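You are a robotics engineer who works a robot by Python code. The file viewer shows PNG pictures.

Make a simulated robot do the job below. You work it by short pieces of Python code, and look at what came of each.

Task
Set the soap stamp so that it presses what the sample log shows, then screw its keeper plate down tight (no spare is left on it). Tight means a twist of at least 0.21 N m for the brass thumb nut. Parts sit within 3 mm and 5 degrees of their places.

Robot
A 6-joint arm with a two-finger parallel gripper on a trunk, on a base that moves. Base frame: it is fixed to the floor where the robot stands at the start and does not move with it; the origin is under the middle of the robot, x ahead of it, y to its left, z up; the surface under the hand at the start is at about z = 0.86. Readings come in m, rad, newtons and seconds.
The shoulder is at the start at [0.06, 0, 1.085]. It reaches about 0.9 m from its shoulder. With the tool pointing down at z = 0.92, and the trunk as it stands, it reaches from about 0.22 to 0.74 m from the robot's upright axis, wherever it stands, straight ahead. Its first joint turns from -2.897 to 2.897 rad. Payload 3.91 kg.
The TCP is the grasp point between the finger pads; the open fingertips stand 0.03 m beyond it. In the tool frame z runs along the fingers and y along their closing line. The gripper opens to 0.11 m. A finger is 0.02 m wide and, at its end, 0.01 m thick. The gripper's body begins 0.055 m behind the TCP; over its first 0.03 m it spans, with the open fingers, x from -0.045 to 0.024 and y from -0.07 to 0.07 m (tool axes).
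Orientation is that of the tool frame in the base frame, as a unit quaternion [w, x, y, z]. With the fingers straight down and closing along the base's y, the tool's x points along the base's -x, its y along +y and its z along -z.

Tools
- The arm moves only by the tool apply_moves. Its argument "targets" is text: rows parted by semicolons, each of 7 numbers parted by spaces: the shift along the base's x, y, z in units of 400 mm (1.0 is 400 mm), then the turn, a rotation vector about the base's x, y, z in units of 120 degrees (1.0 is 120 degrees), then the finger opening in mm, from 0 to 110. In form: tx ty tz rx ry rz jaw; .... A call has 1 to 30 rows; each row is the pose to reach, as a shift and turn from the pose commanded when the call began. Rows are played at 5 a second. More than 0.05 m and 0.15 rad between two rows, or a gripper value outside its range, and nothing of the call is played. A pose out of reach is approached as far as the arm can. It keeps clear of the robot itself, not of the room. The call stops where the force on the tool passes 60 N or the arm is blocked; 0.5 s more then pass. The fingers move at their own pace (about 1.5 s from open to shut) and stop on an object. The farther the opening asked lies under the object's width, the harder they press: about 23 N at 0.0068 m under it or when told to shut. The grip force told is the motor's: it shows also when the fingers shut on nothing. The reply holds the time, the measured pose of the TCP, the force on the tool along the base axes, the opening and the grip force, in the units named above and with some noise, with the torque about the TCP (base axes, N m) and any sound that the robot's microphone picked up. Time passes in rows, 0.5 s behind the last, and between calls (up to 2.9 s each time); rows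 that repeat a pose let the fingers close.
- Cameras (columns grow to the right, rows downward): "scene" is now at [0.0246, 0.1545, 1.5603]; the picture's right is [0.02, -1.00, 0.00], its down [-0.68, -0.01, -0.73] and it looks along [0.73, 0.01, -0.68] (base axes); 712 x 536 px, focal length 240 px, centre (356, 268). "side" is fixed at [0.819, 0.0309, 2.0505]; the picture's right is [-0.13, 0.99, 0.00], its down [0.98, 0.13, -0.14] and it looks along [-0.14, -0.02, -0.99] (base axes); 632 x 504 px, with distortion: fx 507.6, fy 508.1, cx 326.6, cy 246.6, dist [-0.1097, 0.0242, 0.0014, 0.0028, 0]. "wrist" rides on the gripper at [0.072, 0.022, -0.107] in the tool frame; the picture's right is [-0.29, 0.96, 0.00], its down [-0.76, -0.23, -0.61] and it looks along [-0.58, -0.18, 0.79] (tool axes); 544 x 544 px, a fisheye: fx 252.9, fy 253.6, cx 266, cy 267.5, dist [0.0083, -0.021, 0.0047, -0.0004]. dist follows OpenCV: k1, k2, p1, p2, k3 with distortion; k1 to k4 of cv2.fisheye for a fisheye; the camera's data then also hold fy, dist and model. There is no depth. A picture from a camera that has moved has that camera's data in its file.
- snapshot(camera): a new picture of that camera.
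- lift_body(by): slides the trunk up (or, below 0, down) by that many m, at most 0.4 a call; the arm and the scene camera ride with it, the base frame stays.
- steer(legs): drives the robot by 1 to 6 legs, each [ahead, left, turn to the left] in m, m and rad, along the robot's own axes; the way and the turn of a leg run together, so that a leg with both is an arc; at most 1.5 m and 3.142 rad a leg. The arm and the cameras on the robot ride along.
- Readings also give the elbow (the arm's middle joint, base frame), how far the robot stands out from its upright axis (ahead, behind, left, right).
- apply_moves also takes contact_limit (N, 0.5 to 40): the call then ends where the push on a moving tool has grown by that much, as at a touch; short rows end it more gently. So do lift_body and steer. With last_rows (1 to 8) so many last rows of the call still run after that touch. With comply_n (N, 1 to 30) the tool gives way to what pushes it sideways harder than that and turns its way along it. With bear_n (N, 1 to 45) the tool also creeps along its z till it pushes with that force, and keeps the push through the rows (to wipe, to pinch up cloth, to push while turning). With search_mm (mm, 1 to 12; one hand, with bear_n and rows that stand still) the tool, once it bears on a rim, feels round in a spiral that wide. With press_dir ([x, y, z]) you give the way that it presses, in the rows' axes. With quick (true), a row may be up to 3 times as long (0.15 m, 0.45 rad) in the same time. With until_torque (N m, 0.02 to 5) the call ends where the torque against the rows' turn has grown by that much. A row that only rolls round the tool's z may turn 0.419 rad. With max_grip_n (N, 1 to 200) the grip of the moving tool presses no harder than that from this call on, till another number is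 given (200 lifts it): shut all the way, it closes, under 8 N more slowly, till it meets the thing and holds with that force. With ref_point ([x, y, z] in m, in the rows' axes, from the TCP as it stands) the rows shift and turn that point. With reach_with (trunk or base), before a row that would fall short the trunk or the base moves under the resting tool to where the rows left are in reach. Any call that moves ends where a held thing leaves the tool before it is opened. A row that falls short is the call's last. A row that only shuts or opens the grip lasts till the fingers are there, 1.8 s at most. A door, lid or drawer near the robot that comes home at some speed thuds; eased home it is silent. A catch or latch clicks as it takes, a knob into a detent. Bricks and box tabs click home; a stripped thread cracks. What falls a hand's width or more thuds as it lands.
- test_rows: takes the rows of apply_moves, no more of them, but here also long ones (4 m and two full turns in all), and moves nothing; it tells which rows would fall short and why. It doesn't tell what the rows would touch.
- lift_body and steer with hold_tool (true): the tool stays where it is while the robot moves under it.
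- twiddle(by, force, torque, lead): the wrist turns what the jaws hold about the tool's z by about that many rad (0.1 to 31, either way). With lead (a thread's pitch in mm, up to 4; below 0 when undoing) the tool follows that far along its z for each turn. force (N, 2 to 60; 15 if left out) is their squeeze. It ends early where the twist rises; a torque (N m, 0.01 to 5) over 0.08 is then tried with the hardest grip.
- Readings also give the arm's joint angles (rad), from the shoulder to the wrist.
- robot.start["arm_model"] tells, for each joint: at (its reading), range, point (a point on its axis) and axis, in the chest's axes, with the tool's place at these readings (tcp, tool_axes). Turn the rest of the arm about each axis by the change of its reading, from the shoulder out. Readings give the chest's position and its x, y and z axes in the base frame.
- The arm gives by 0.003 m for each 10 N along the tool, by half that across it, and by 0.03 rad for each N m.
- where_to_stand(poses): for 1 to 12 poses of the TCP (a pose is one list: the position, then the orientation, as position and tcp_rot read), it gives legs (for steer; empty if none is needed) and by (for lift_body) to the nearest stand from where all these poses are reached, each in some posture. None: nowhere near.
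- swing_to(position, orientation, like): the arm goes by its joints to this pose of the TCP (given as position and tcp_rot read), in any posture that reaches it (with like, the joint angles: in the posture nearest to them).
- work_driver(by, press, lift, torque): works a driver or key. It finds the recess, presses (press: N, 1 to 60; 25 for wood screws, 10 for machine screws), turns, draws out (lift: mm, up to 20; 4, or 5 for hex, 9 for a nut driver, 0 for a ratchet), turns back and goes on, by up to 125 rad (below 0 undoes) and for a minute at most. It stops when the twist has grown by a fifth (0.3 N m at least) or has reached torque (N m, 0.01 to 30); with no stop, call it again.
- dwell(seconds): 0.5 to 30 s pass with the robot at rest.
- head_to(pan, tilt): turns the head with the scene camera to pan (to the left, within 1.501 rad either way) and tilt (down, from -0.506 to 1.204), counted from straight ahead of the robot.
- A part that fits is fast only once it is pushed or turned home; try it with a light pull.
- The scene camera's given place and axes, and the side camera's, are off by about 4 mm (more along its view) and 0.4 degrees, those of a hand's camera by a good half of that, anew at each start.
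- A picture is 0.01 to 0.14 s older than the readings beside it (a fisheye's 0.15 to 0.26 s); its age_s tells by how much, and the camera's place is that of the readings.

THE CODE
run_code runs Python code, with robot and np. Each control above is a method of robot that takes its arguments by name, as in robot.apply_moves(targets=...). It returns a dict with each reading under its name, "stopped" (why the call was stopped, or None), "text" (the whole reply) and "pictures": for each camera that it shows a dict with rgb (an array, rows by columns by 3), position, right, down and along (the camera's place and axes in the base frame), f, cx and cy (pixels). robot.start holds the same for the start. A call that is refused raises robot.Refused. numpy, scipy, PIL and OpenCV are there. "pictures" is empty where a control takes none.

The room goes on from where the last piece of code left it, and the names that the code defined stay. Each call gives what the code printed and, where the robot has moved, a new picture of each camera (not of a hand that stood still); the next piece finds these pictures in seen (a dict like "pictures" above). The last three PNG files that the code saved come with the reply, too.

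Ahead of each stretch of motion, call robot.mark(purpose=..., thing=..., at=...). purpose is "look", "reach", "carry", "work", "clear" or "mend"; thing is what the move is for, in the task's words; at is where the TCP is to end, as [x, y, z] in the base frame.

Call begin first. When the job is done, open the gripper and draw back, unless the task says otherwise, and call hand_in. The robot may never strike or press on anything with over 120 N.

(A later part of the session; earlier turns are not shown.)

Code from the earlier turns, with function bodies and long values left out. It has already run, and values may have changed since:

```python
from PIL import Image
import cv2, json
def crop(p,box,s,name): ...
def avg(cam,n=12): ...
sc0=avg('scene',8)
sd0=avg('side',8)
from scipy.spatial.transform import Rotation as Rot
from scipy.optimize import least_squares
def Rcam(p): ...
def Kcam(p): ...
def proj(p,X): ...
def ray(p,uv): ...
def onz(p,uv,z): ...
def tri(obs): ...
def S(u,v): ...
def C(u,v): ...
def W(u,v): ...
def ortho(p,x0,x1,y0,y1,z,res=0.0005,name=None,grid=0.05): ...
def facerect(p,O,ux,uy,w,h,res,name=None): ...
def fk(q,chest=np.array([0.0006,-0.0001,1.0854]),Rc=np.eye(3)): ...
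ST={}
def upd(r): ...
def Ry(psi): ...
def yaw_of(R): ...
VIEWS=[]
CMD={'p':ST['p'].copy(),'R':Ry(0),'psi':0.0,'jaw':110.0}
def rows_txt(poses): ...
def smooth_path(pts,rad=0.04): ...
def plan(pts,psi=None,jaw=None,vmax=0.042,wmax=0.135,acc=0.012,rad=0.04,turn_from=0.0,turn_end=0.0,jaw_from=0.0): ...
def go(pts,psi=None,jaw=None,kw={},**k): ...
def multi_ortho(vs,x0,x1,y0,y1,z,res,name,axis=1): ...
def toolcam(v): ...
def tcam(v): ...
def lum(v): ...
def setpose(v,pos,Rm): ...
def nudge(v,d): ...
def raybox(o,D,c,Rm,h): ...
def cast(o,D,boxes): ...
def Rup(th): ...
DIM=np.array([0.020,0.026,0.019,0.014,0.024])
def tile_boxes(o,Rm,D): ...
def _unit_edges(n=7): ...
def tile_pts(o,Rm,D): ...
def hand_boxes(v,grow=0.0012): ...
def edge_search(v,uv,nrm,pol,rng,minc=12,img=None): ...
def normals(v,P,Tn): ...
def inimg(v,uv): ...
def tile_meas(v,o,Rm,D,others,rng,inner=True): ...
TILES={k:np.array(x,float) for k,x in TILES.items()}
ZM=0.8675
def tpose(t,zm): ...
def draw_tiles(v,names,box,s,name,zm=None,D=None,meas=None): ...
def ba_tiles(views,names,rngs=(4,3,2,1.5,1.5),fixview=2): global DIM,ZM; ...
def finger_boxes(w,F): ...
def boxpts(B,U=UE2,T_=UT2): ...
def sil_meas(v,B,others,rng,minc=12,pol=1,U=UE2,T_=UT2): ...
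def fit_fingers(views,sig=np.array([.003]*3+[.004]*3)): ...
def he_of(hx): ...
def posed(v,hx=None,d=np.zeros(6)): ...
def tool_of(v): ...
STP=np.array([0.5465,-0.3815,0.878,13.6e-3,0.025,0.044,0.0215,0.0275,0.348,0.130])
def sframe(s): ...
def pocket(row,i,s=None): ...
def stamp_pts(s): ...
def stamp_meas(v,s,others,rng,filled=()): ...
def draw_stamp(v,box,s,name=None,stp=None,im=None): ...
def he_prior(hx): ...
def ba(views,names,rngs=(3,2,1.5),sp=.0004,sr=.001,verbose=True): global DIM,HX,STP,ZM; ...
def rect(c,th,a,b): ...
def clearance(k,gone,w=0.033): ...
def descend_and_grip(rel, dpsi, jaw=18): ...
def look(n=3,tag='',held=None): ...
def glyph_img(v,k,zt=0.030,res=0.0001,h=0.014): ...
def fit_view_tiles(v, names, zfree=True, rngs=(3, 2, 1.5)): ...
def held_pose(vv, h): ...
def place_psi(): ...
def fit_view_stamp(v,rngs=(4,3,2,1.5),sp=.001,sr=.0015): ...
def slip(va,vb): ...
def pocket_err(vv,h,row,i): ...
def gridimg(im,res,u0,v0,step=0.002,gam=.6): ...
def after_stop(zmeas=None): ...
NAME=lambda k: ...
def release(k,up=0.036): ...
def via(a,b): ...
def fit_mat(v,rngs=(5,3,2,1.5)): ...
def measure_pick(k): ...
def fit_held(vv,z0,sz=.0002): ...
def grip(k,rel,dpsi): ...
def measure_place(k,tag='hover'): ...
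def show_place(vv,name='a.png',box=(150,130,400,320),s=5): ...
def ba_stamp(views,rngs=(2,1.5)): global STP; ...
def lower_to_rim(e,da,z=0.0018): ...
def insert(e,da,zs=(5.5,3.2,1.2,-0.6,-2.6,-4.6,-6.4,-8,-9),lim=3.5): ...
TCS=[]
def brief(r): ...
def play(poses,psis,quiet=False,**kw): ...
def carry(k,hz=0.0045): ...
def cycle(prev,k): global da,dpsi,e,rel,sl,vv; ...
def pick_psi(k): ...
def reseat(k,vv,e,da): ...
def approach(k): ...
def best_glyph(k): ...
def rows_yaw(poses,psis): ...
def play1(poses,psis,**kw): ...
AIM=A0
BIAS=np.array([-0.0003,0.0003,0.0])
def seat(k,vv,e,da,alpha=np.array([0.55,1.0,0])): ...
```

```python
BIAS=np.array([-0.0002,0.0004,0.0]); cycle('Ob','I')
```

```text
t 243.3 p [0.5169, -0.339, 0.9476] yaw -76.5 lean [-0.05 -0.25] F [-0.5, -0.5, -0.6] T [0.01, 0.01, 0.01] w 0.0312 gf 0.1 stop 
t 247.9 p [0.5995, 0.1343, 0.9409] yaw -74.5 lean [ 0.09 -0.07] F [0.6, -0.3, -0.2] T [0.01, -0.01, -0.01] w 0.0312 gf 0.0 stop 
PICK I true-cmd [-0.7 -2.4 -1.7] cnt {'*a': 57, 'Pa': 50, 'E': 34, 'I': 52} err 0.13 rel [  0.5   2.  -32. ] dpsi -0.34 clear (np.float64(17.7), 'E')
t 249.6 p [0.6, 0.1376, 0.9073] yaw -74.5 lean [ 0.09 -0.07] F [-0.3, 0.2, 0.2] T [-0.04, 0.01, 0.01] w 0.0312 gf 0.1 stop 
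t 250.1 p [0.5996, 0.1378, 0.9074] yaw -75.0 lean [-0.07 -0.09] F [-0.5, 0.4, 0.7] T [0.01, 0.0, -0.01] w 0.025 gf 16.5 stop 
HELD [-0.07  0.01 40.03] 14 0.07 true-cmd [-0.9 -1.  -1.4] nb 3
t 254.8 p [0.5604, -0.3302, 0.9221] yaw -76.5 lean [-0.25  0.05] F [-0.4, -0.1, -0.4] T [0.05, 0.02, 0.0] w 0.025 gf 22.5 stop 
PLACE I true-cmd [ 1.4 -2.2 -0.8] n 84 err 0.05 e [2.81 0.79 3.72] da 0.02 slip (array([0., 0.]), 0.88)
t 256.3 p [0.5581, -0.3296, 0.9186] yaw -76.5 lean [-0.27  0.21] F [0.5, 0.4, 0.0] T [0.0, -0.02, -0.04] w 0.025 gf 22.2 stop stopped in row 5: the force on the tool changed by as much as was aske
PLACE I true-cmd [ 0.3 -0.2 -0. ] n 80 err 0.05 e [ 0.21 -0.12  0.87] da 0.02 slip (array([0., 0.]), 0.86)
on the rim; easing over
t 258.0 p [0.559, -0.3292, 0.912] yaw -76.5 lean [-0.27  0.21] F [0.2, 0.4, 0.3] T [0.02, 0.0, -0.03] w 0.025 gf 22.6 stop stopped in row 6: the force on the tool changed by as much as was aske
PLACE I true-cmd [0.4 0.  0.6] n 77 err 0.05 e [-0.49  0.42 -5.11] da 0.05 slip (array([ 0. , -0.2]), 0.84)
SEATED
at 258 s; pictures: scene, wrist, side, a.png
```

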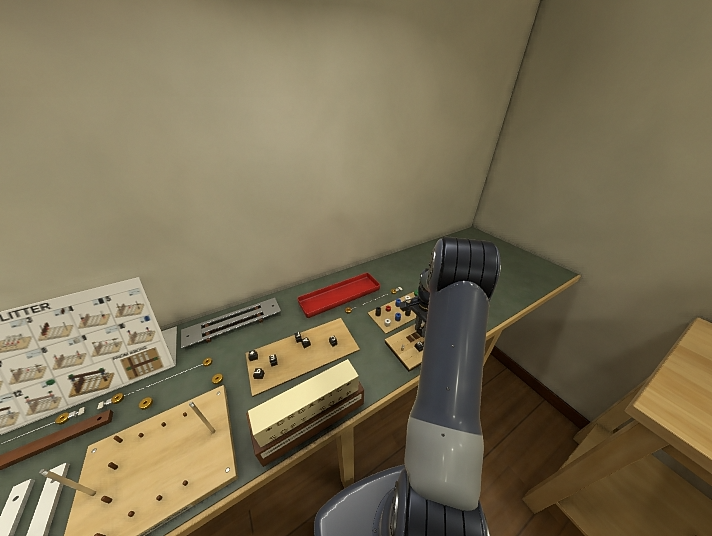

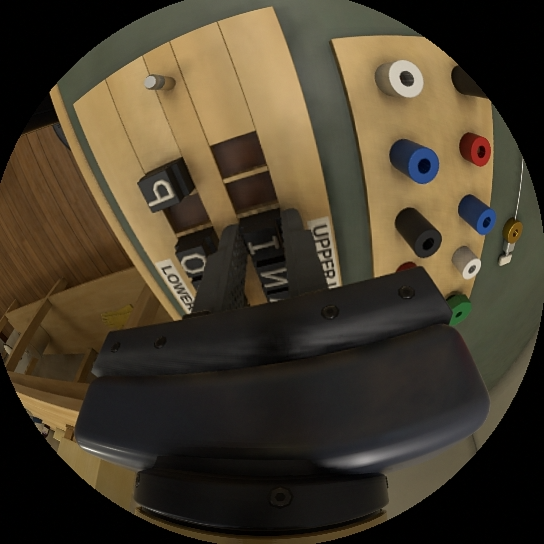

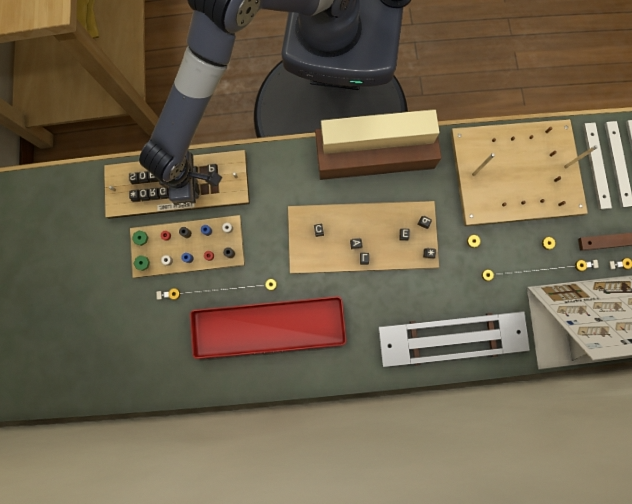

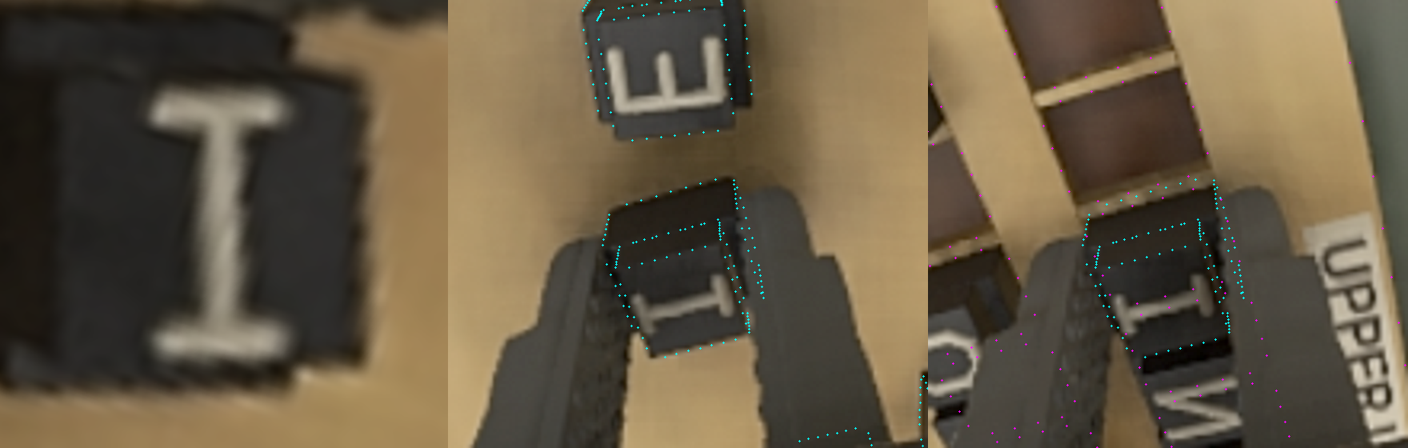

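```python
BIAS=np.array([0.0001,0.0001,0.0]); cycle('I','Ab')
```

```text
t 260.0 p [0.5607, -0.3276, 0.9486] yaw -76.5 lean [-0.27  0.21] F [-0.2, -0.1, 0.7] T [-0.01, -0.01, 0.01] w 0.031 gf 0.1 stop 
t 264.5 p [0.6324, 0.0686, 0.9429] yaw 14.7 lean [-0.11 -0.01] F [-0.3, -0.6, 1.3] T [-0.04, 0.03, 0.02] w 0.031 gf 0.0 stop 
PICK Ab true-cmd [-2.9 -0.4  1.3] cnt {'E': 61, 'L': 21, 'Ab': 31, 'C': 48} err 0.06 rel [  2.8  -0.3 -35.1] dpsi -1.25 clear (np.float64(12.5), 'L')
t 266.3 p [0.6364, 0.0707, 0.9077] yaw 13.4 lean [-0.2  -0.25] F [-0.7, -0.3, -1.0] T [0.0, 0.01, 0.02] w 0.031 gf 0.1 stop 
t 266.9 p [0.6359, 0.0704, 0.9079] yaw 13.4 lean [-0.14  0.21] F [-0.5, 1.2, -0.8] T [0.01, -0.01, -0.02] w 0.0252 gf 17.2 stop 
HELD [ 0.72  0.01 39.93] 12 0.07 true-cmd [-1.6 -0.5  1.6] nb 2
t 271.9 p [0.5106, -0.3169, 0.9214] yaw -76.4 lean [-0.16 -0.02] F [-0.2, 0.3, 0.2] T [-0.01, 0.01, 0.01] w 0.025 gf 23.0 stop 
PLACE Ab true-cmd [ 0.  -1.4 -0.4] n 64 err 0.06 e [ 1.44 -0.52  4.07] da 0.13 slip (array([0. , 0.2]), 0.94)
t 274.4 p [0.5105, -0.3154, 0.9122] yaw -76.4 lean [-0.18  0.14] F [-0.5, 0.0, 1.6] T [0.04, 0.02, 0.0] w 0.025 gf 23.2 stop stopped in row 9: the force on the tool changed by as much as was aske
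PLACE Ab true-cmd [-0.3  0.5 -0.2] n 62 err 0.07 e [-0.8  -0.05 -5.63] da 0.16 slip (array([0. , 0.2]), 0.93)
SEATED
at 274 s; pictures: scene, wrist, side, a.png
```

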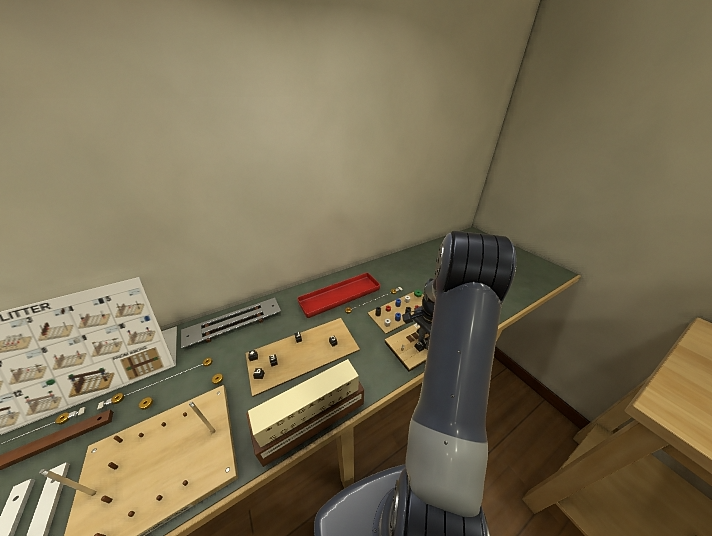

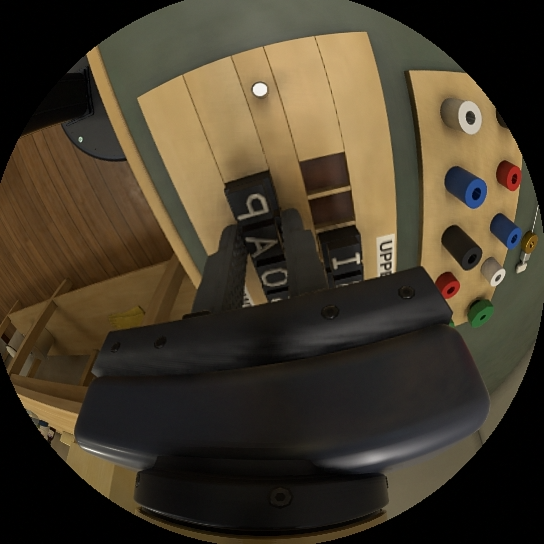

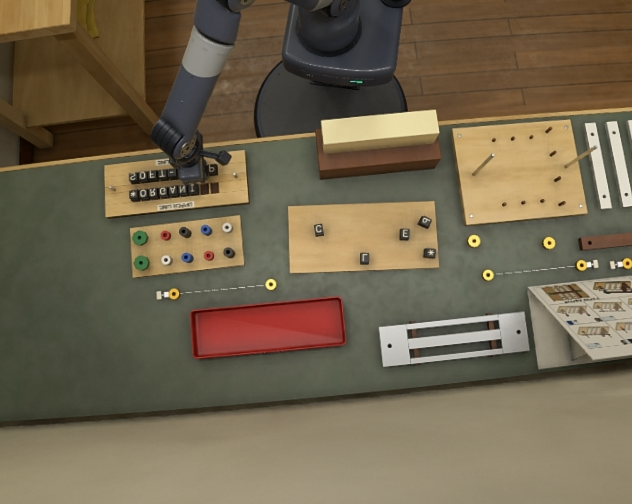

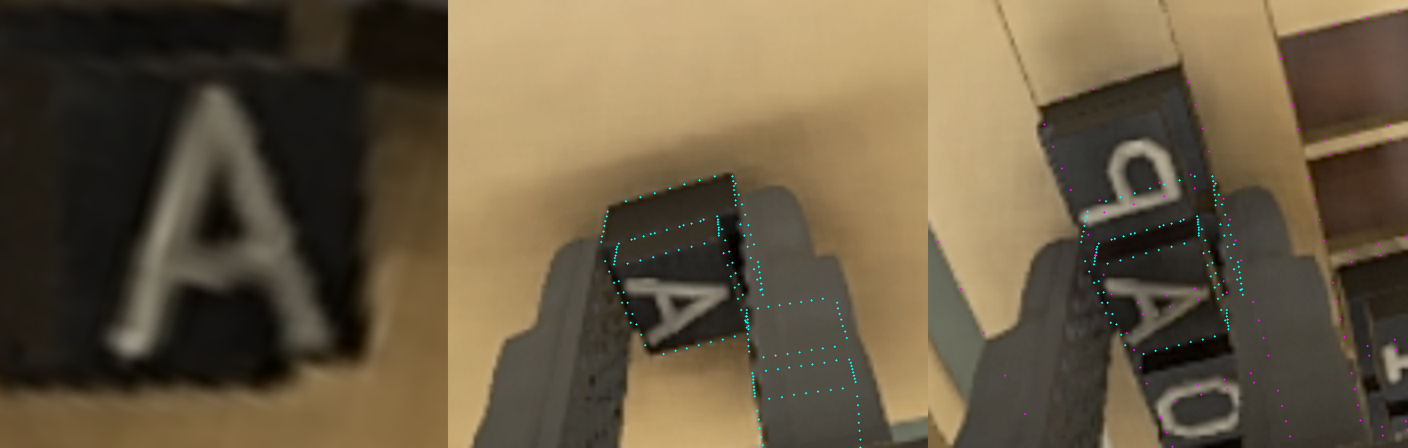

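```python
BIAS=np.array([0.0,0.0002,0.0]); cycle('Ab','C')
```

```text
t 276.2 p [0.5116, -0.3163, 0.9471] yaw -76.4 lean [0. 0.] F [-1.0, -0.6, 0.5] T [-0.03, 0.02, -0.02] w 0.0312 gf 0.0 stop 
t 279.9 p [0.6171, -0.0223, 0.9426] yaw -73.0 lean [-0.2  -0.28] F [0.1, -0.2, 0.2] T [0.02, -0.02, 0.01] w 0.0312 gf 0.1 stop 
PICK C true-cmd [ 1.3 -0.9 -0.6] cnt {'L': 66, 'C': 42} err 0.08 rel [ -2.    0.4 -33.1] dpsi 0.01 clear (np.float64(86.8), 'L')
t 281.8 p [0.6138, -0.0211, 0.9085] yaw -73.0 lean [-0.2  -0.28] F [0.1, -0.3, -0.1] T [0.02, -0.01, 0.01] w 0.0312 gf 0.0 stop 
t 282.6 p [0.6142, -0.021, 0.9089] yaw -73.0 lean [-0.12  0.23] F [0.5, -0.2, 0.1] T [0.02, 0.04, -0.01] w 0.025 gf 22.9 stop 
HELD [-0.34  0.01 40.47] 11 0.04 true-cmd [-0.8 -0.7  0.1] nb 1
t 286.6 p [0.554, -0.304, 0.921] yaw -76.0 lean [-0.02  0.16] F [-1.0, 0.2, 0.2] T [-0.01, -0.03, -0.02] w 0.025 gf 22.1 stop 
PLACE C true-cmd [-0.5  1.3 -0.6] n 52 err 0.06 e [-1.27 -0.19  3.88] da 0.43 slip (array([0.4, 0.2]), 0.87)
t 288.3 p [0.5536, -0.3043, 0.9189] yaw -76.2 lean [-0.02  0.16] F [0.4, -0.4, -0.4] T [0.0, -0.03, 0.01] w 0.025 gf 22.3 stop stopped in row 6: the force on the tool changed by as much as was aske
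PLACE C true-cmd [-0.2  1.2 -0.4] n 52 err 0.06 e [-1.25  0.5   0.31] da 0.38 slip (array([0.2, 0. ]), 0.85)
on the rim; easing over
t 290.0 p [0.5534, -0.3063, 0.9125] yaw -76.2 lean [-0.02  0.16] F [0.0, -0.2, 0.0] T [0.0, 0.02, 0.03] w 0.025 gf 22.4 stop stopped in row 6: the force on the tool changed by as much as was aske
PLACE C true-cmd [-0.1  1.2  0.6] n 50 err 0.05 e [-0.17  0.33 -5.01] da 0.38 slip (array([0.2, 0. ]), 0.85)
SEATED
at 290 s; pictures: scene, wrist, side, a.png
```

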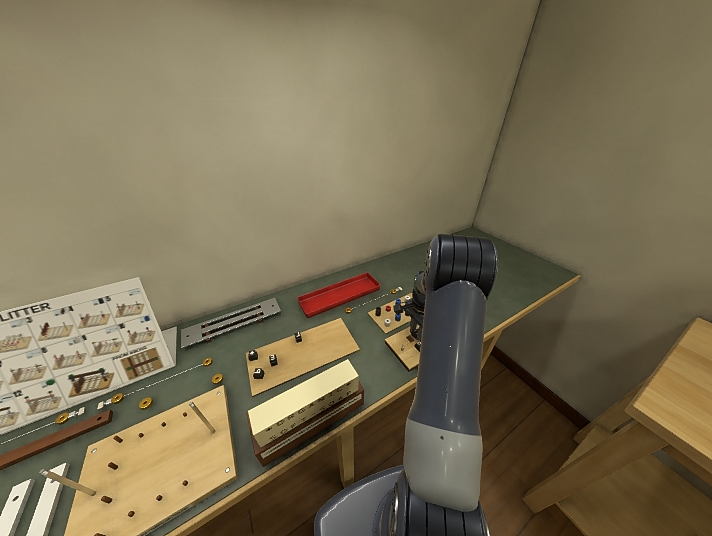

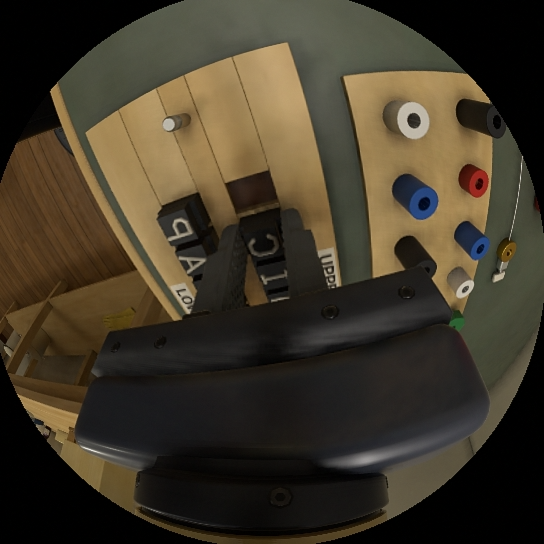

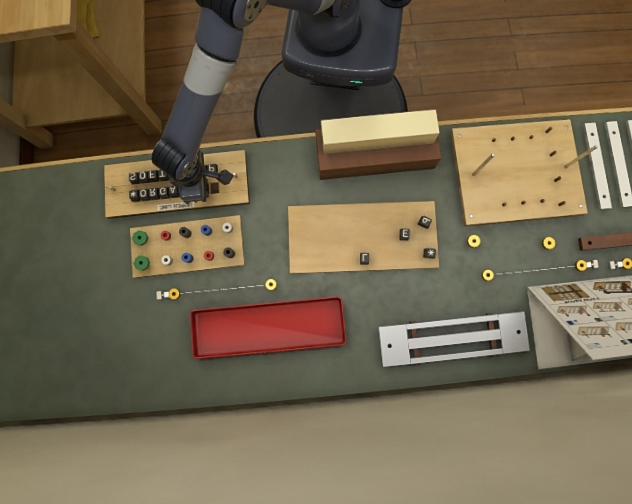

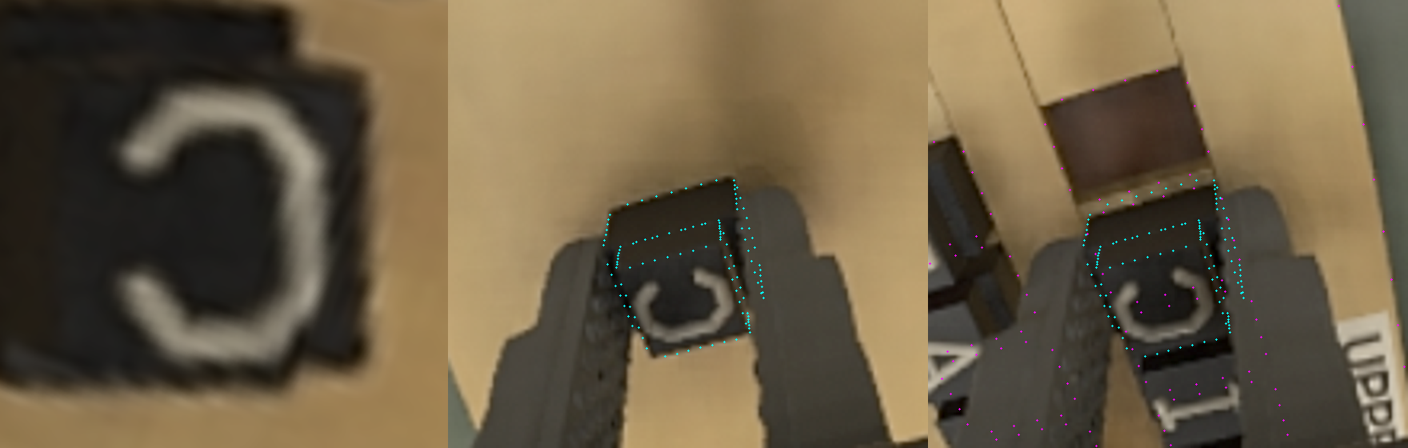

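```python
BIAS=np.array([-0.0001,0.0006,0.0]); seat.__defaults__=(np.array([0.55,0.8,0]),); cycle('C','*a')
```

```text
t 291.7 p [0.5538, -0.3048, 0.9482] yaw -76.6 lean [-0.02  0.16] F [0.0, -0.2, 0.2] T [0.02, -0.01, 0.0] w 0.0309 gf 0.1 stop 
t 296.4 p [0.6333, 0.2395, 0.9439] yaw 1.4 lean [0.11 0.23] F [0.0, 0.1, 0.8] T [-0.02, 0.06, 0.01] w 0.0309 gf 0.0 stop 
PICK *a true-cmd [-1.2 -1.3  1.5] cnt {'*a': 38, 'Pa': 32, 'E': 52} err 0.08 rel [  0.9   1.1 -35.2] dpsi 0.19 clear (np.float64(30.3), 'E')
t 298.3 p [0.6331, 0.2434, 0.907] yaw 1.9 lean [-0.    0.11] F [-0.4, 0.3, 0.0] T [0.01, 0.04, -0.01] w 0.0309 gf 0.0 stop 
t 298.9 p [0.6344, 0.2431, 0.9064] yaw 1.9 lean [-0.    0.11] F [-0.7, -0.8, 0.3] T [0.04, -0.02, 0.03] w 0.0252 gf 16.7 stop 
HELD [-0.52  0.01 38.65] 9 0.05 true-cmd [-1.4  0.5  0.4] nb 2
t 304.1 p [0.5478, -0.2808, 0.9217] yaw -76.2 lean [-0.11  0.23] F [0.2, -0.8, 0.3] T [-0.02, -0.02, 0.02] w 0.0247 gf 22.7 stop 
PLACE *a true-cmd [-0.4  1.3  1.5] n 36 err 0.03 e [-0.9  -0.13  5.97] da 0.32 slip (array([0. , 0.2]), 0.95)
t 306.3 p [0.548, -0.2812, 0.912] yaw -76.2 lean [-0.11  0.23] F [-0.2, 0.2, -0.1] T [0.02, -0.02, -0.01] w 0.0247 gf 22.4 stop stopped in row 8: the force on the tool changed by as much as was aske
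PLACE *a true-cmd [-0.4  0.8 -1.1] n 34 err 0.04 e [-0.34  0.05 -5.45] da 0.32 slip (array([0. , 0.2]), 0.96)
SEATED
at 306 s; pictures: scene, wrist, side, a.png
```

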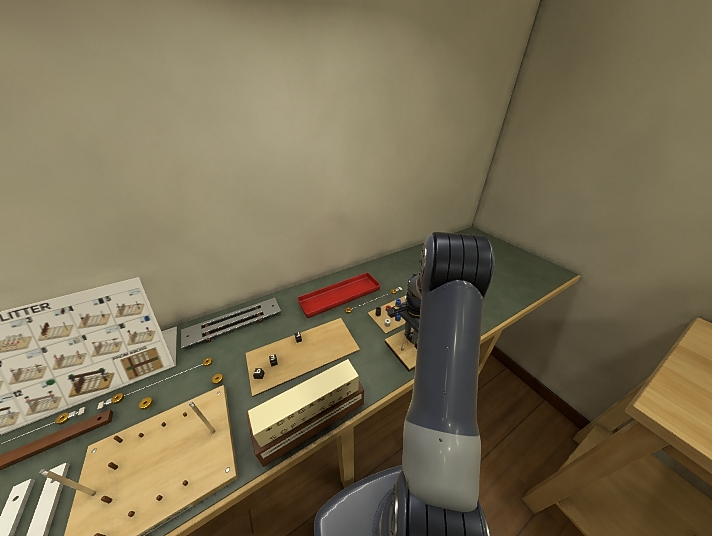

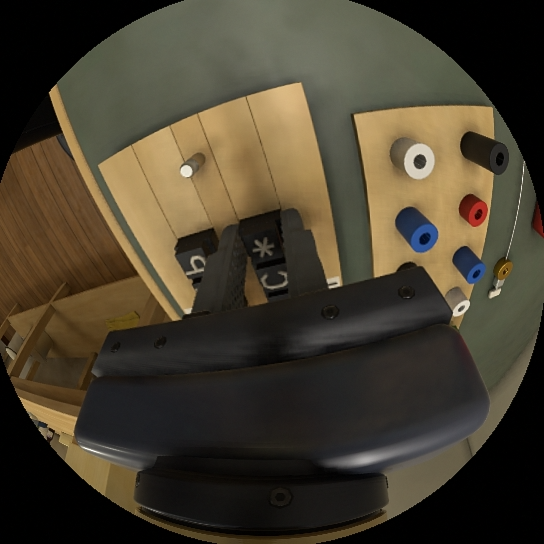

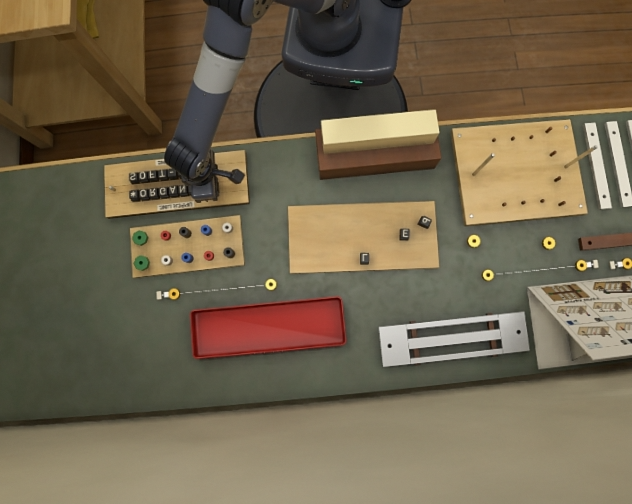

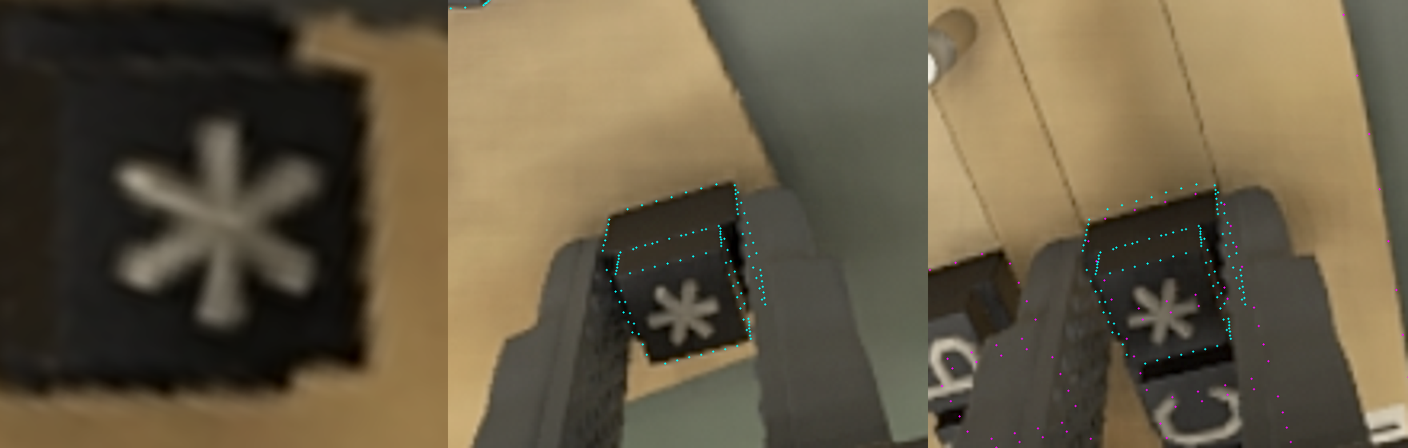

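```python
release('*a'); v=look(3,'released *a'); vv,n,er=fit_view_stamp(v)
def blob_center(v,uv,rad=9,thr=None):
    x0,y0=np.round(uv).astype(int); sub=v['flt'][y0-rad:y0+rad+1,x0-rad:x0+rad+1,2]; t=(sub.max()+np.median(sub))/2 if thr is None else thr
    w=np.clip(sub-t+15,0,30); Y,X=np.mgrid[y0-rad:y0+rad+1,x0-rad:x0+rad+1]; return np.array([(X*w).sum(),(Y*w).sum()])/w.sum()
So,SR=sframe(STP); g=So+SR@[-0.15,0,0.025]; obs=[]; ims=[]
for u in VIEWS:
    if u['tag'] in('hover L0','seated L0','seated L1','seated L2','seated U0','hover U0','seated U1','released *a','seated U2'):
        if u['tag'].endswith('L0'): fit_view_stamp(u)
        q=posed(u,None,u['d']); uv=proj(q,g)[0]; c=blob_center(u,uv,12); obs.append((q,c))
        x0,y0=np.round(c).astype(int); im=cv2.resize(u['rgb'][y0-20:y0+20,x0-20:x0+20],None,fx=6,fy=6,interpolation=cv2.INTER_CUBIC); cv2.circle(im,(int((c[0]-x0+20.5)*6),int((c[1]-y0+20.5)*6)),2,(255,0,0),-1); ims.append(im)
X,res_=tri(obs); print('stud top',X,'local',SR.T@(X-So)*1e3,res_)
Image.fromarray(np.concatenate([np.concatenate(ims[:5],1),np.concatenate(ims[-5:],1)])).save('a.png')
# correct the side camera's place against the stamp and the letters as first seen
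sd0['w_']=0; lum(sd0); SD=np.zeros(6); SP=stamp_pts(STP)[0]; T0=dict(TILES); names=[k for k in TILES if k!='Sb']
for rng in(3,2,1.5,1.5):
    q=nudge(sd0,SD); P_,Tn,N_,ID=stamp_pts(STP); uv,n,ln=normals(q,P_,Tn); sg=np.sign(((proj(q,P_+N_*1e-4)-uv)*n).sum(1)); d,c,gd=edge_search(q,uv,n,sg,min(rng,2),minc=20); gd&=ID<0
    M=[(P_[gd],uv[gd]+n[gd]*d[gd,None],n[gd])]
    for k in names:
        idx,qq,n,w=tile_meas(q,*tpose(TILES[k],ZM),DIM,[],rng,inner=False); M.append((tile_pts(*tpose(TILES[k],ZM),DIM)[0][idx],qq,n))
    s=least_squares(lambda d:np.concatenate([((proj(nudge(sd0,d),P)-qq)*n).sum(1)/.5 for P,qq,n in M]+[d/np.array([.004]*3+[.007]*3)]),SD,loss='soft_l1',x_scale=1e-3); SD=s.x
print('side fix',SD*1e3,np.median(np.abs(s.fun))*.5)
sd=nudge(avg('side',6),SD)
ortho(sd,0.72,0.92,0.12,0.52,0.882,0.00028,'b.png',0.02)
best=[u for u in VIEWS if u['tag'] in ('hover Sa','hover *a','hover -','hover I','hover *b','hover R')]
ims=[ortho(posed(u,None,u['d']),0.52,0.93,0.12,0.58,0.875,0.001,None,0.1) for u in best]
print([u['tag'] for u in best]); 
while len(ims)%3: ims.append(ims[0]*0)
Image.fromarray(np.concatenate([np.concatenate(ims[i:i+3],1) for i in range(0,len(ims),3)])).save('c.png')
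```

```text
t 308.1 p [0.5497, -0.2826, 0.9478] yaw -76.2 lean [-0.11  0.23] F [0.1, -0.5, -0.6] T [0.03, -0.01, 0.03] w 0.0308 gf 0.0 stop 
stud top [ 0.5144 -0.2343  0.9028] local [-150.0872    0.0995   25.1228] [array([-0. ,  0.1]), array([-0. ,  0.1]), array([-0.3,  0.1]), array([-0.1,  0. ]), array([-0., -0.]), array([ 0.2, -0.1]), array([-0.1,  0. ]), array([-0., -0.]), array([0.1, 0.2]), array([ 0., -0.]), array([ 0.1, -0.2])]
side fix [-2.6805  3.5186 -7.7592 -6.3617 -2.3721  4.7541] 0.10265054240051624
['hover *b', 'hover R', 'hover *b', 'hover -', 'hover Sa', 'hover I', 'hover *a']
at 308 s; pictures: scene, wrist, side, a.png, b.png, c.png
```

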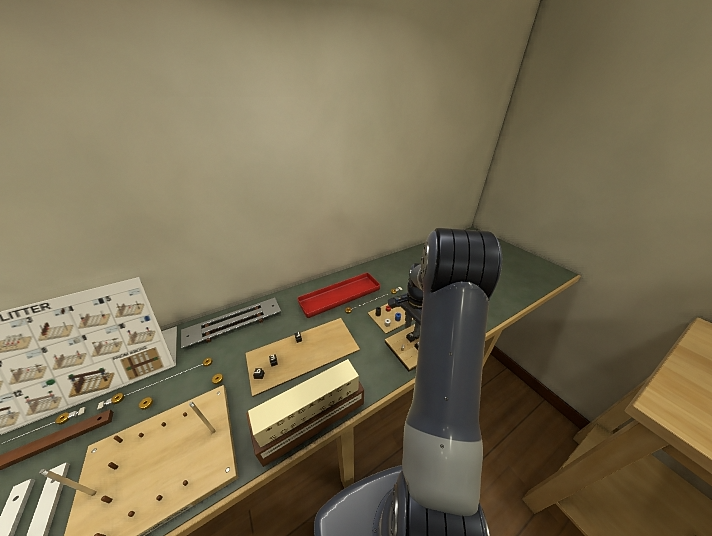

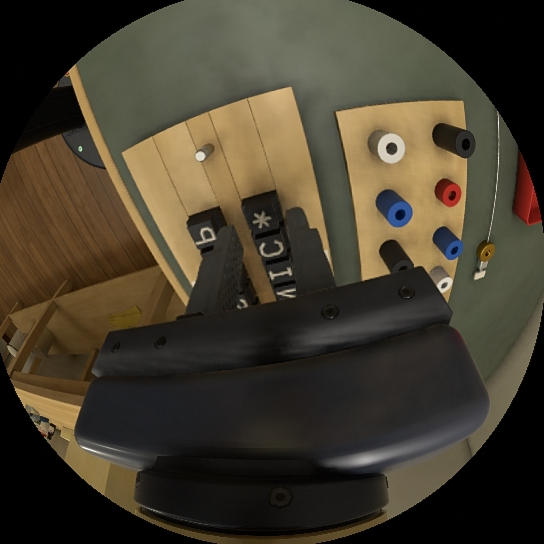

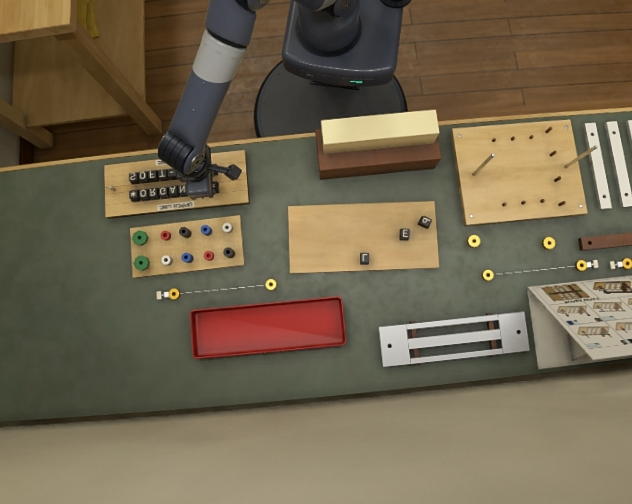

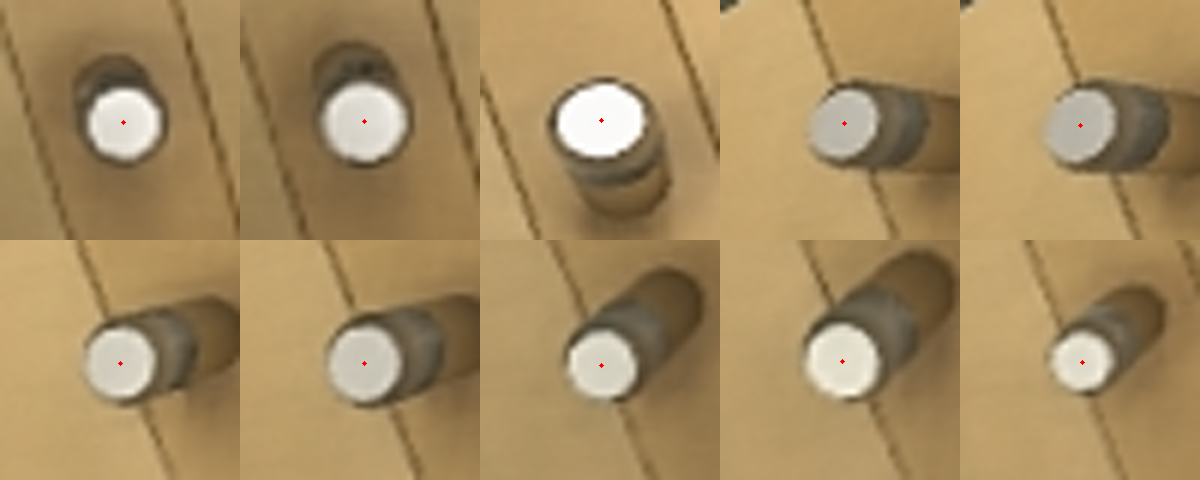

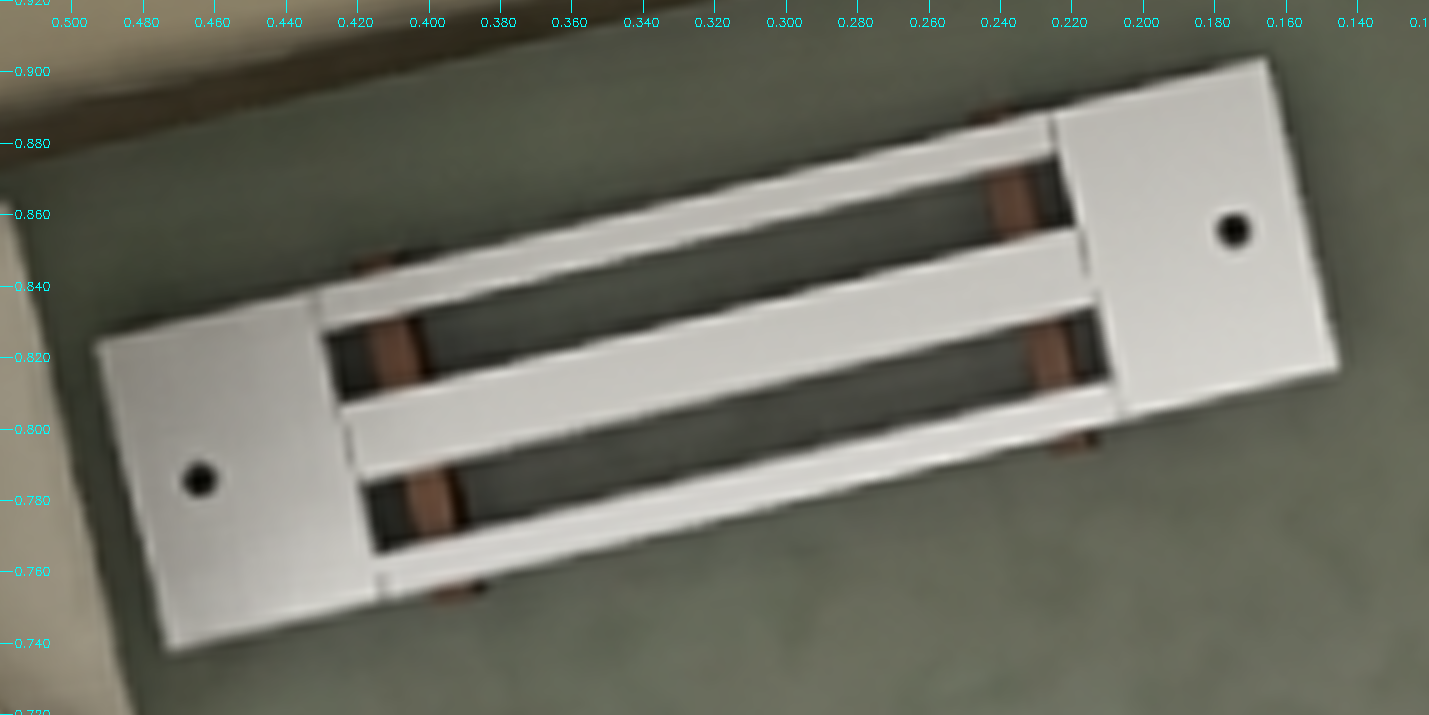

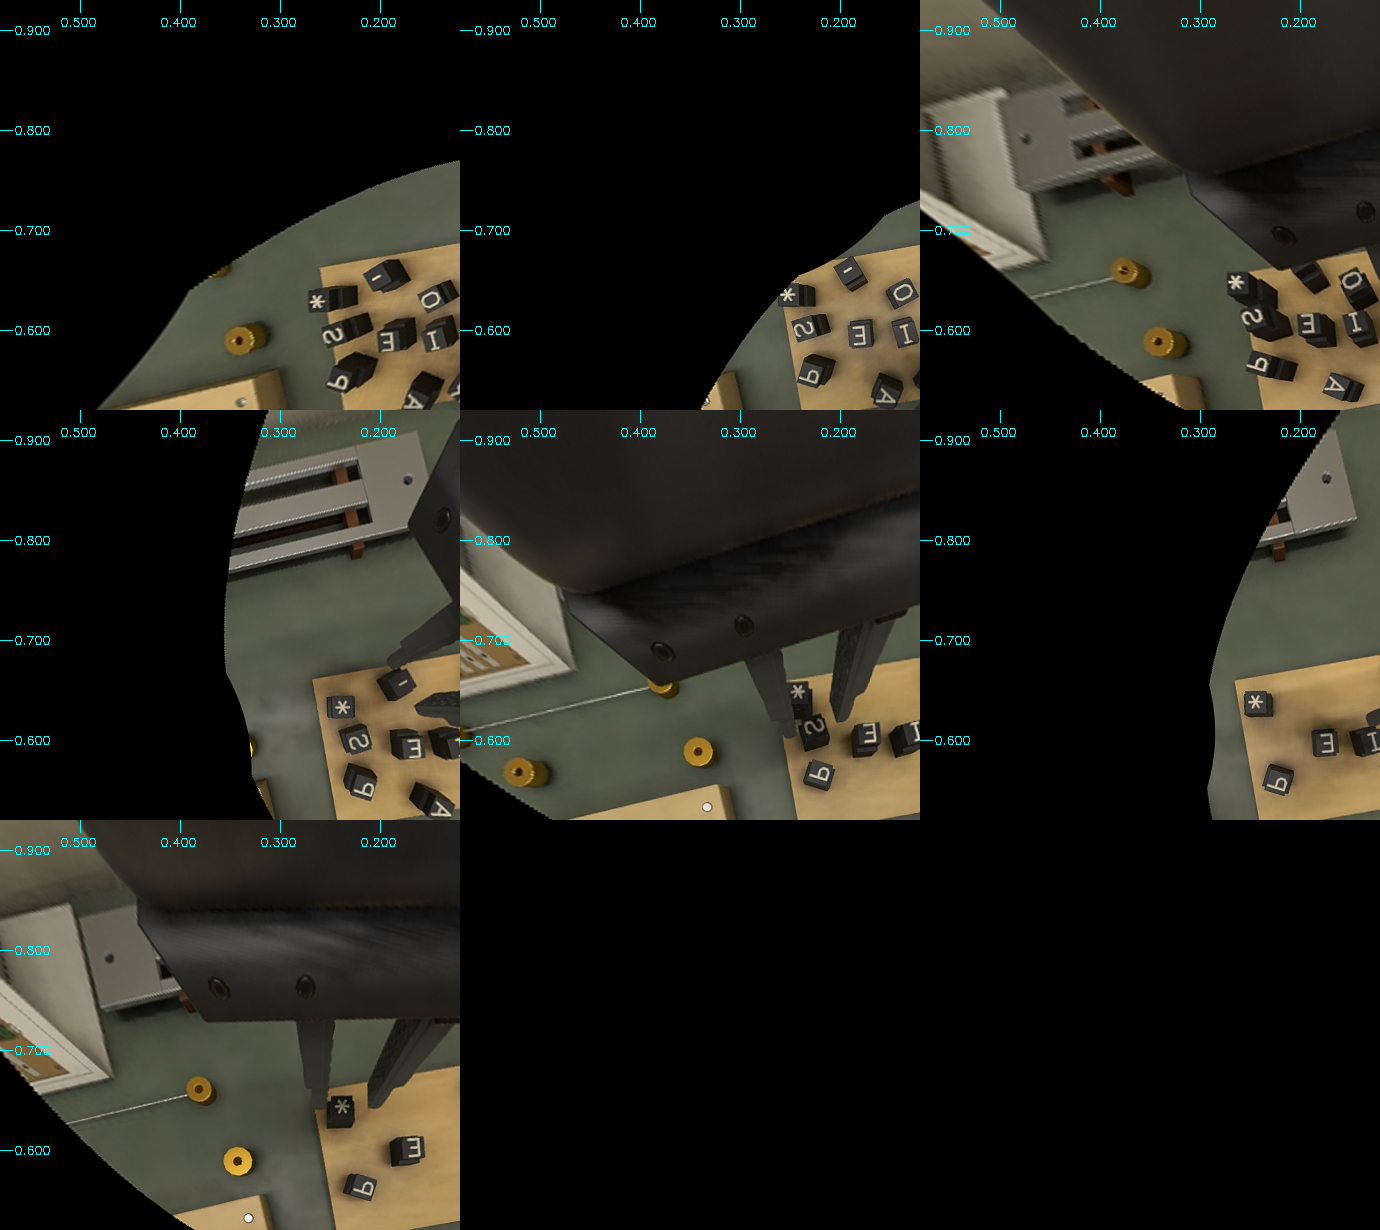

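```python
q0=nudge(sd0,SD)
for z in(0.75,0.8,0.85,0.9):
    print(z,'side',onz(q0,[[260+760/6,419/6],[260+930/6,400/6],[260+330/6,335/6]],z)[:,:2].ravel(),'scene',onz(sc0,[[300+440/5,360+367/5],[300+255/5,360+420/5]],z)[:,:2].ravel())
nv=np.array([np.cos(np.radians(13.41)),np.sin(np.radians(13.41)),0]); lv=np.array([-nv[1],nv[0],0])
e_=onz(q0,[[200,143.5],[280,136.5],[445,122]],0.862); print('edge a',e_@nv)
# plate and nuts
def px2w(c,r,z):
    P=np.array([0.92-r*0.00028,0.52-c*0.00028,0.882]); return onz(sd,proj(sd,P),z)[0]
for z in(0.874,0.878,0.882):
    hl,hr=px2w(200,480,z),px2w(1234,230,z); print(z,hl,hr,np.linalg.norm(hl-hr),np.degrees(np.arctan2(*(hl-hr)[1::-1]))-90)
u=[u for u in VIEWS if u['tag']=='hover -'][0]; qa=posed(u,None,u['d'])
print(tri([(sd,proj(sd,px2w(1234,230,0.878))[0]),(qa,proj(qa,[0.93-(480-410)*.001,0.58-408*.001,0.875])[0])]))
u=[u for u in VIEWS if u['tag']=='hover *a'][0]; qb=posed(u,None,u['d'])
print(tri([(sd,proj(sd,px2w(200,480,0.878))[0]),(qb,proj(qb,[0.93-(958-820)*.001,0.58-110*.001,0.875])[0])]))
u=[u for u in VIEWS if u['tag']=='hover Sa'][0]; qc=posed(u,None,u['d'])
print('nut1',tri([(sd,np.array([350+621/5-.4,100+705/5-.4])),(qb,proj(qb,[0.93-(1161-820)*.001,0.58-238*.001,0.875])[0])]))
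print('nut2',tri([(sd,np.array([350+997/5-.4,100+714/5-.4])),(qc,proj(qc,[0.93-(772-410)*.001,0.58-58*.001,0.875])[0])]))
a=ortho(qb,0.565,0.615,0.317,0.367,0.8725,0.0001,None,0.01); b=ortho(qc,0.54,0.60,0.485,0.545,0.8725,0.00012,None,0.01)
c=facerect(qa,np.array([0.8025,0.213,0.89])+lv*0.04,-lv,np.array([0,0,-1.]),0.1,0.04,0.0001)
Image.fromarray(np.concatenate([np.concatenate([a[:500,:500],b[:500,:500]],1),gridimg(c,0.0001,0,0.0,0.005,.8)[:,:1000]])).save('a.png')
So,SR=sframe(STP); facerect(sd,So+SR@[0.13,0.05,0.022],-SR[:,0],-SR[:,1],0.26,0.1,0.0002,'b.png');
```

```text
0.75 side [ 0.1247  0.0953  0.1039  0.1716  0.1097 -0.1061] scene [0.2054 0.0666 0.1788 0.171 ]
0.8 side [ 0.1515  0.0929  0.1314  0.1663  0.137  -0.1007] scene [0.1942 0.072  0.1693 0.17  ]
0.85 side [ 0.1782  0.0905  0.159   0.161   0.1644 -0.0952] scene [0.1831 0.0774 0.1598 0.1689]
0.9 side [ 0.205   0.0882  0.1865  0.1557  0.1917 -0.0898] scene [0.1719 0.0829 0.1503 0.1679]
edge a [0.3477 0.3509 0.3518]
0.874 [0.7854 0.467  0.874 ] [0.8559 0.1754 0.874 ] 0.2999150099127172 13.592099034814524
0.878 [0.7855 0.4655 0.878 ] [0.8557 0.175  0.878 ] 0.29888855477472237 13.59209903481451
0.882 [0.7856 0.464  0.882 ] [0.8556 0.1745 0.882 ] 0.29786209963672755 13.59209903481451
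(array([0.8555, 0.1744, 0.8788]), [array([-0.2, -0.1]), array([ 0.4, -0.3])])
(array([0.7857, 0.4646, 0.8798]), [array([-0.1,  0. ]), array([ 0.2, -0.1])])
nut1 (array([0.5893, 0.3431, 0.8729]), [array([-0.,  0.]), array([ 0.1, -0.1])])
nut2 (array([0.5683, 0.5224, 0.8746]), [array([ 0.1, -0.1]), array([-0.1,  0.1])])
at 308 s; pictures: a.png, b.png
```

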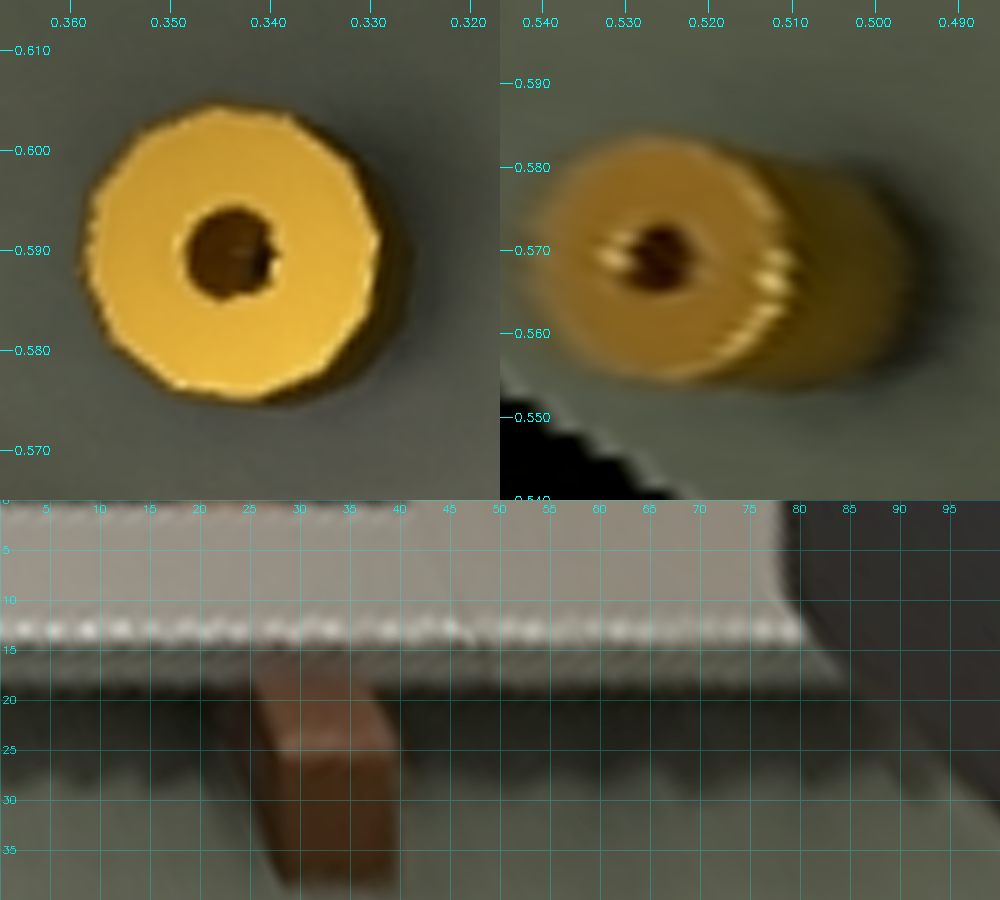

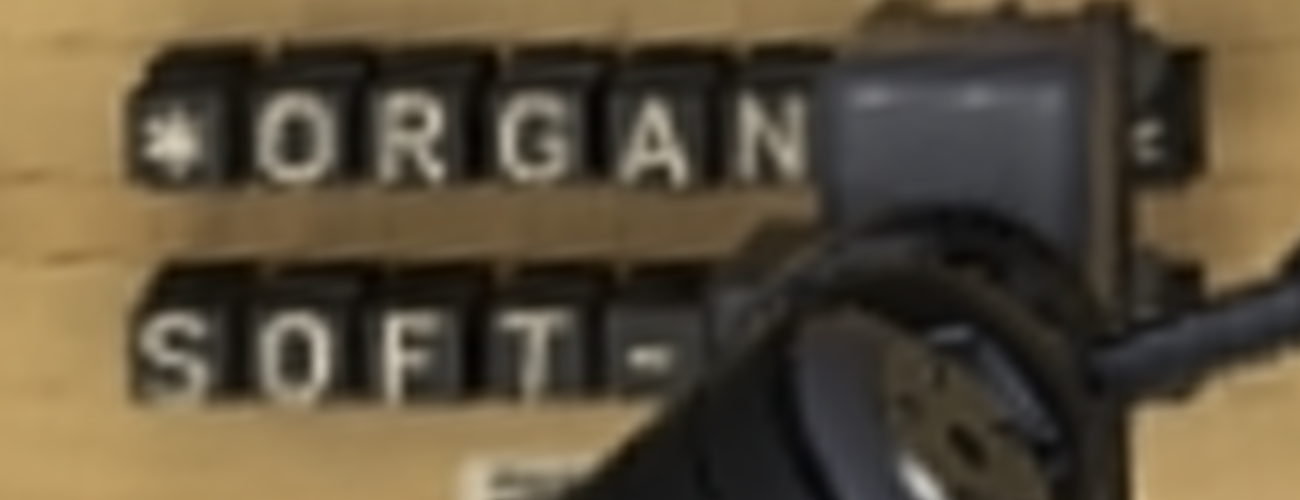

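```python
KP=np.array([0.8206,0.3197,0.8793])
robot.mark(purpose="reach",thing="keeper plate",at=[0.8206,0.3197,0.898])
p0=CMD['p'].copy()
r=go([[p0[0]+0.01,p0[1]+0.01,1.0],[0.735,-0.10,1.05]],psi=-89.0,jaw=110,rad=0.05)
def steer(leg):
    r0=ST['r']; h0=np.arctan2(r0['chest axes'][0][1],r0['chest axes'][0][0]); p_=ST['p'].copy(); R_=ST['R']
    r=upd(robot.steer(legs=[leg])); brief(r); print(r['robot x, y, heading'],r['chest position'],r['chest axes'],r['joint angles'])
    dy=yaw_of(ST['R'])-yaw_of(R_); Rz=Rot.from_euler('z',dy,degrees=True)
    CMD['p']=ST['p']-Rz.apply(p_-CMD['p']); CMD['psi']+=dy; CMD['R']=Ry(CMD['psi']); return r
r=steer([0.070,0.228,0.22])
r=upd(robot.head_to(pan=0.0,tilt=0.7))
v=look(4,'keeper far'); v['d']=np.zeros(6)
ortho(posed(v),0.70,0.94,0.10,0.54,0.8793,0.0003,'a.png',0.02)
sd=nudge(avg('side',3),SD); So,SR=sframe(STP); facerect(sd,So+SR@[0.13,0.05,0.022],-SR[:,0],-SR[:,1],0.26,0.1,0.0002,'b.png');
```

```text
t 311.1 p [0.7359, -0.1019, 1.0497] yaw -88.7 lean [ 0.08 -0.08] F [0.2, 1.0, -0.5] T [0.02, 0.06, 0.01] w 0.1092 gf 0.1 stop 
t 313.2 p [0.7715, 0.2932, 1.0488] yaw -75.8 lean [ 0.09 -0.07] F [0.2, -0.8, -0.1] T [0.0, 0.0, -0.03] w 0.1092 gf 0.1 stop 
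[0.1016, 0.1738, 0.229] [0.0996, 0.1745, 1.0846] [[0.9746, 0.2241, -0.0013], [-0.2241, 0.9746, -0.0004], [0.0012, 0.0007, 1.0]] [0.054, 0.995, 0.0, 0.646, -0.002, 1.499, 1.494]
at 314 s; pictures: scene, wrist, side, a.png, b.png
```

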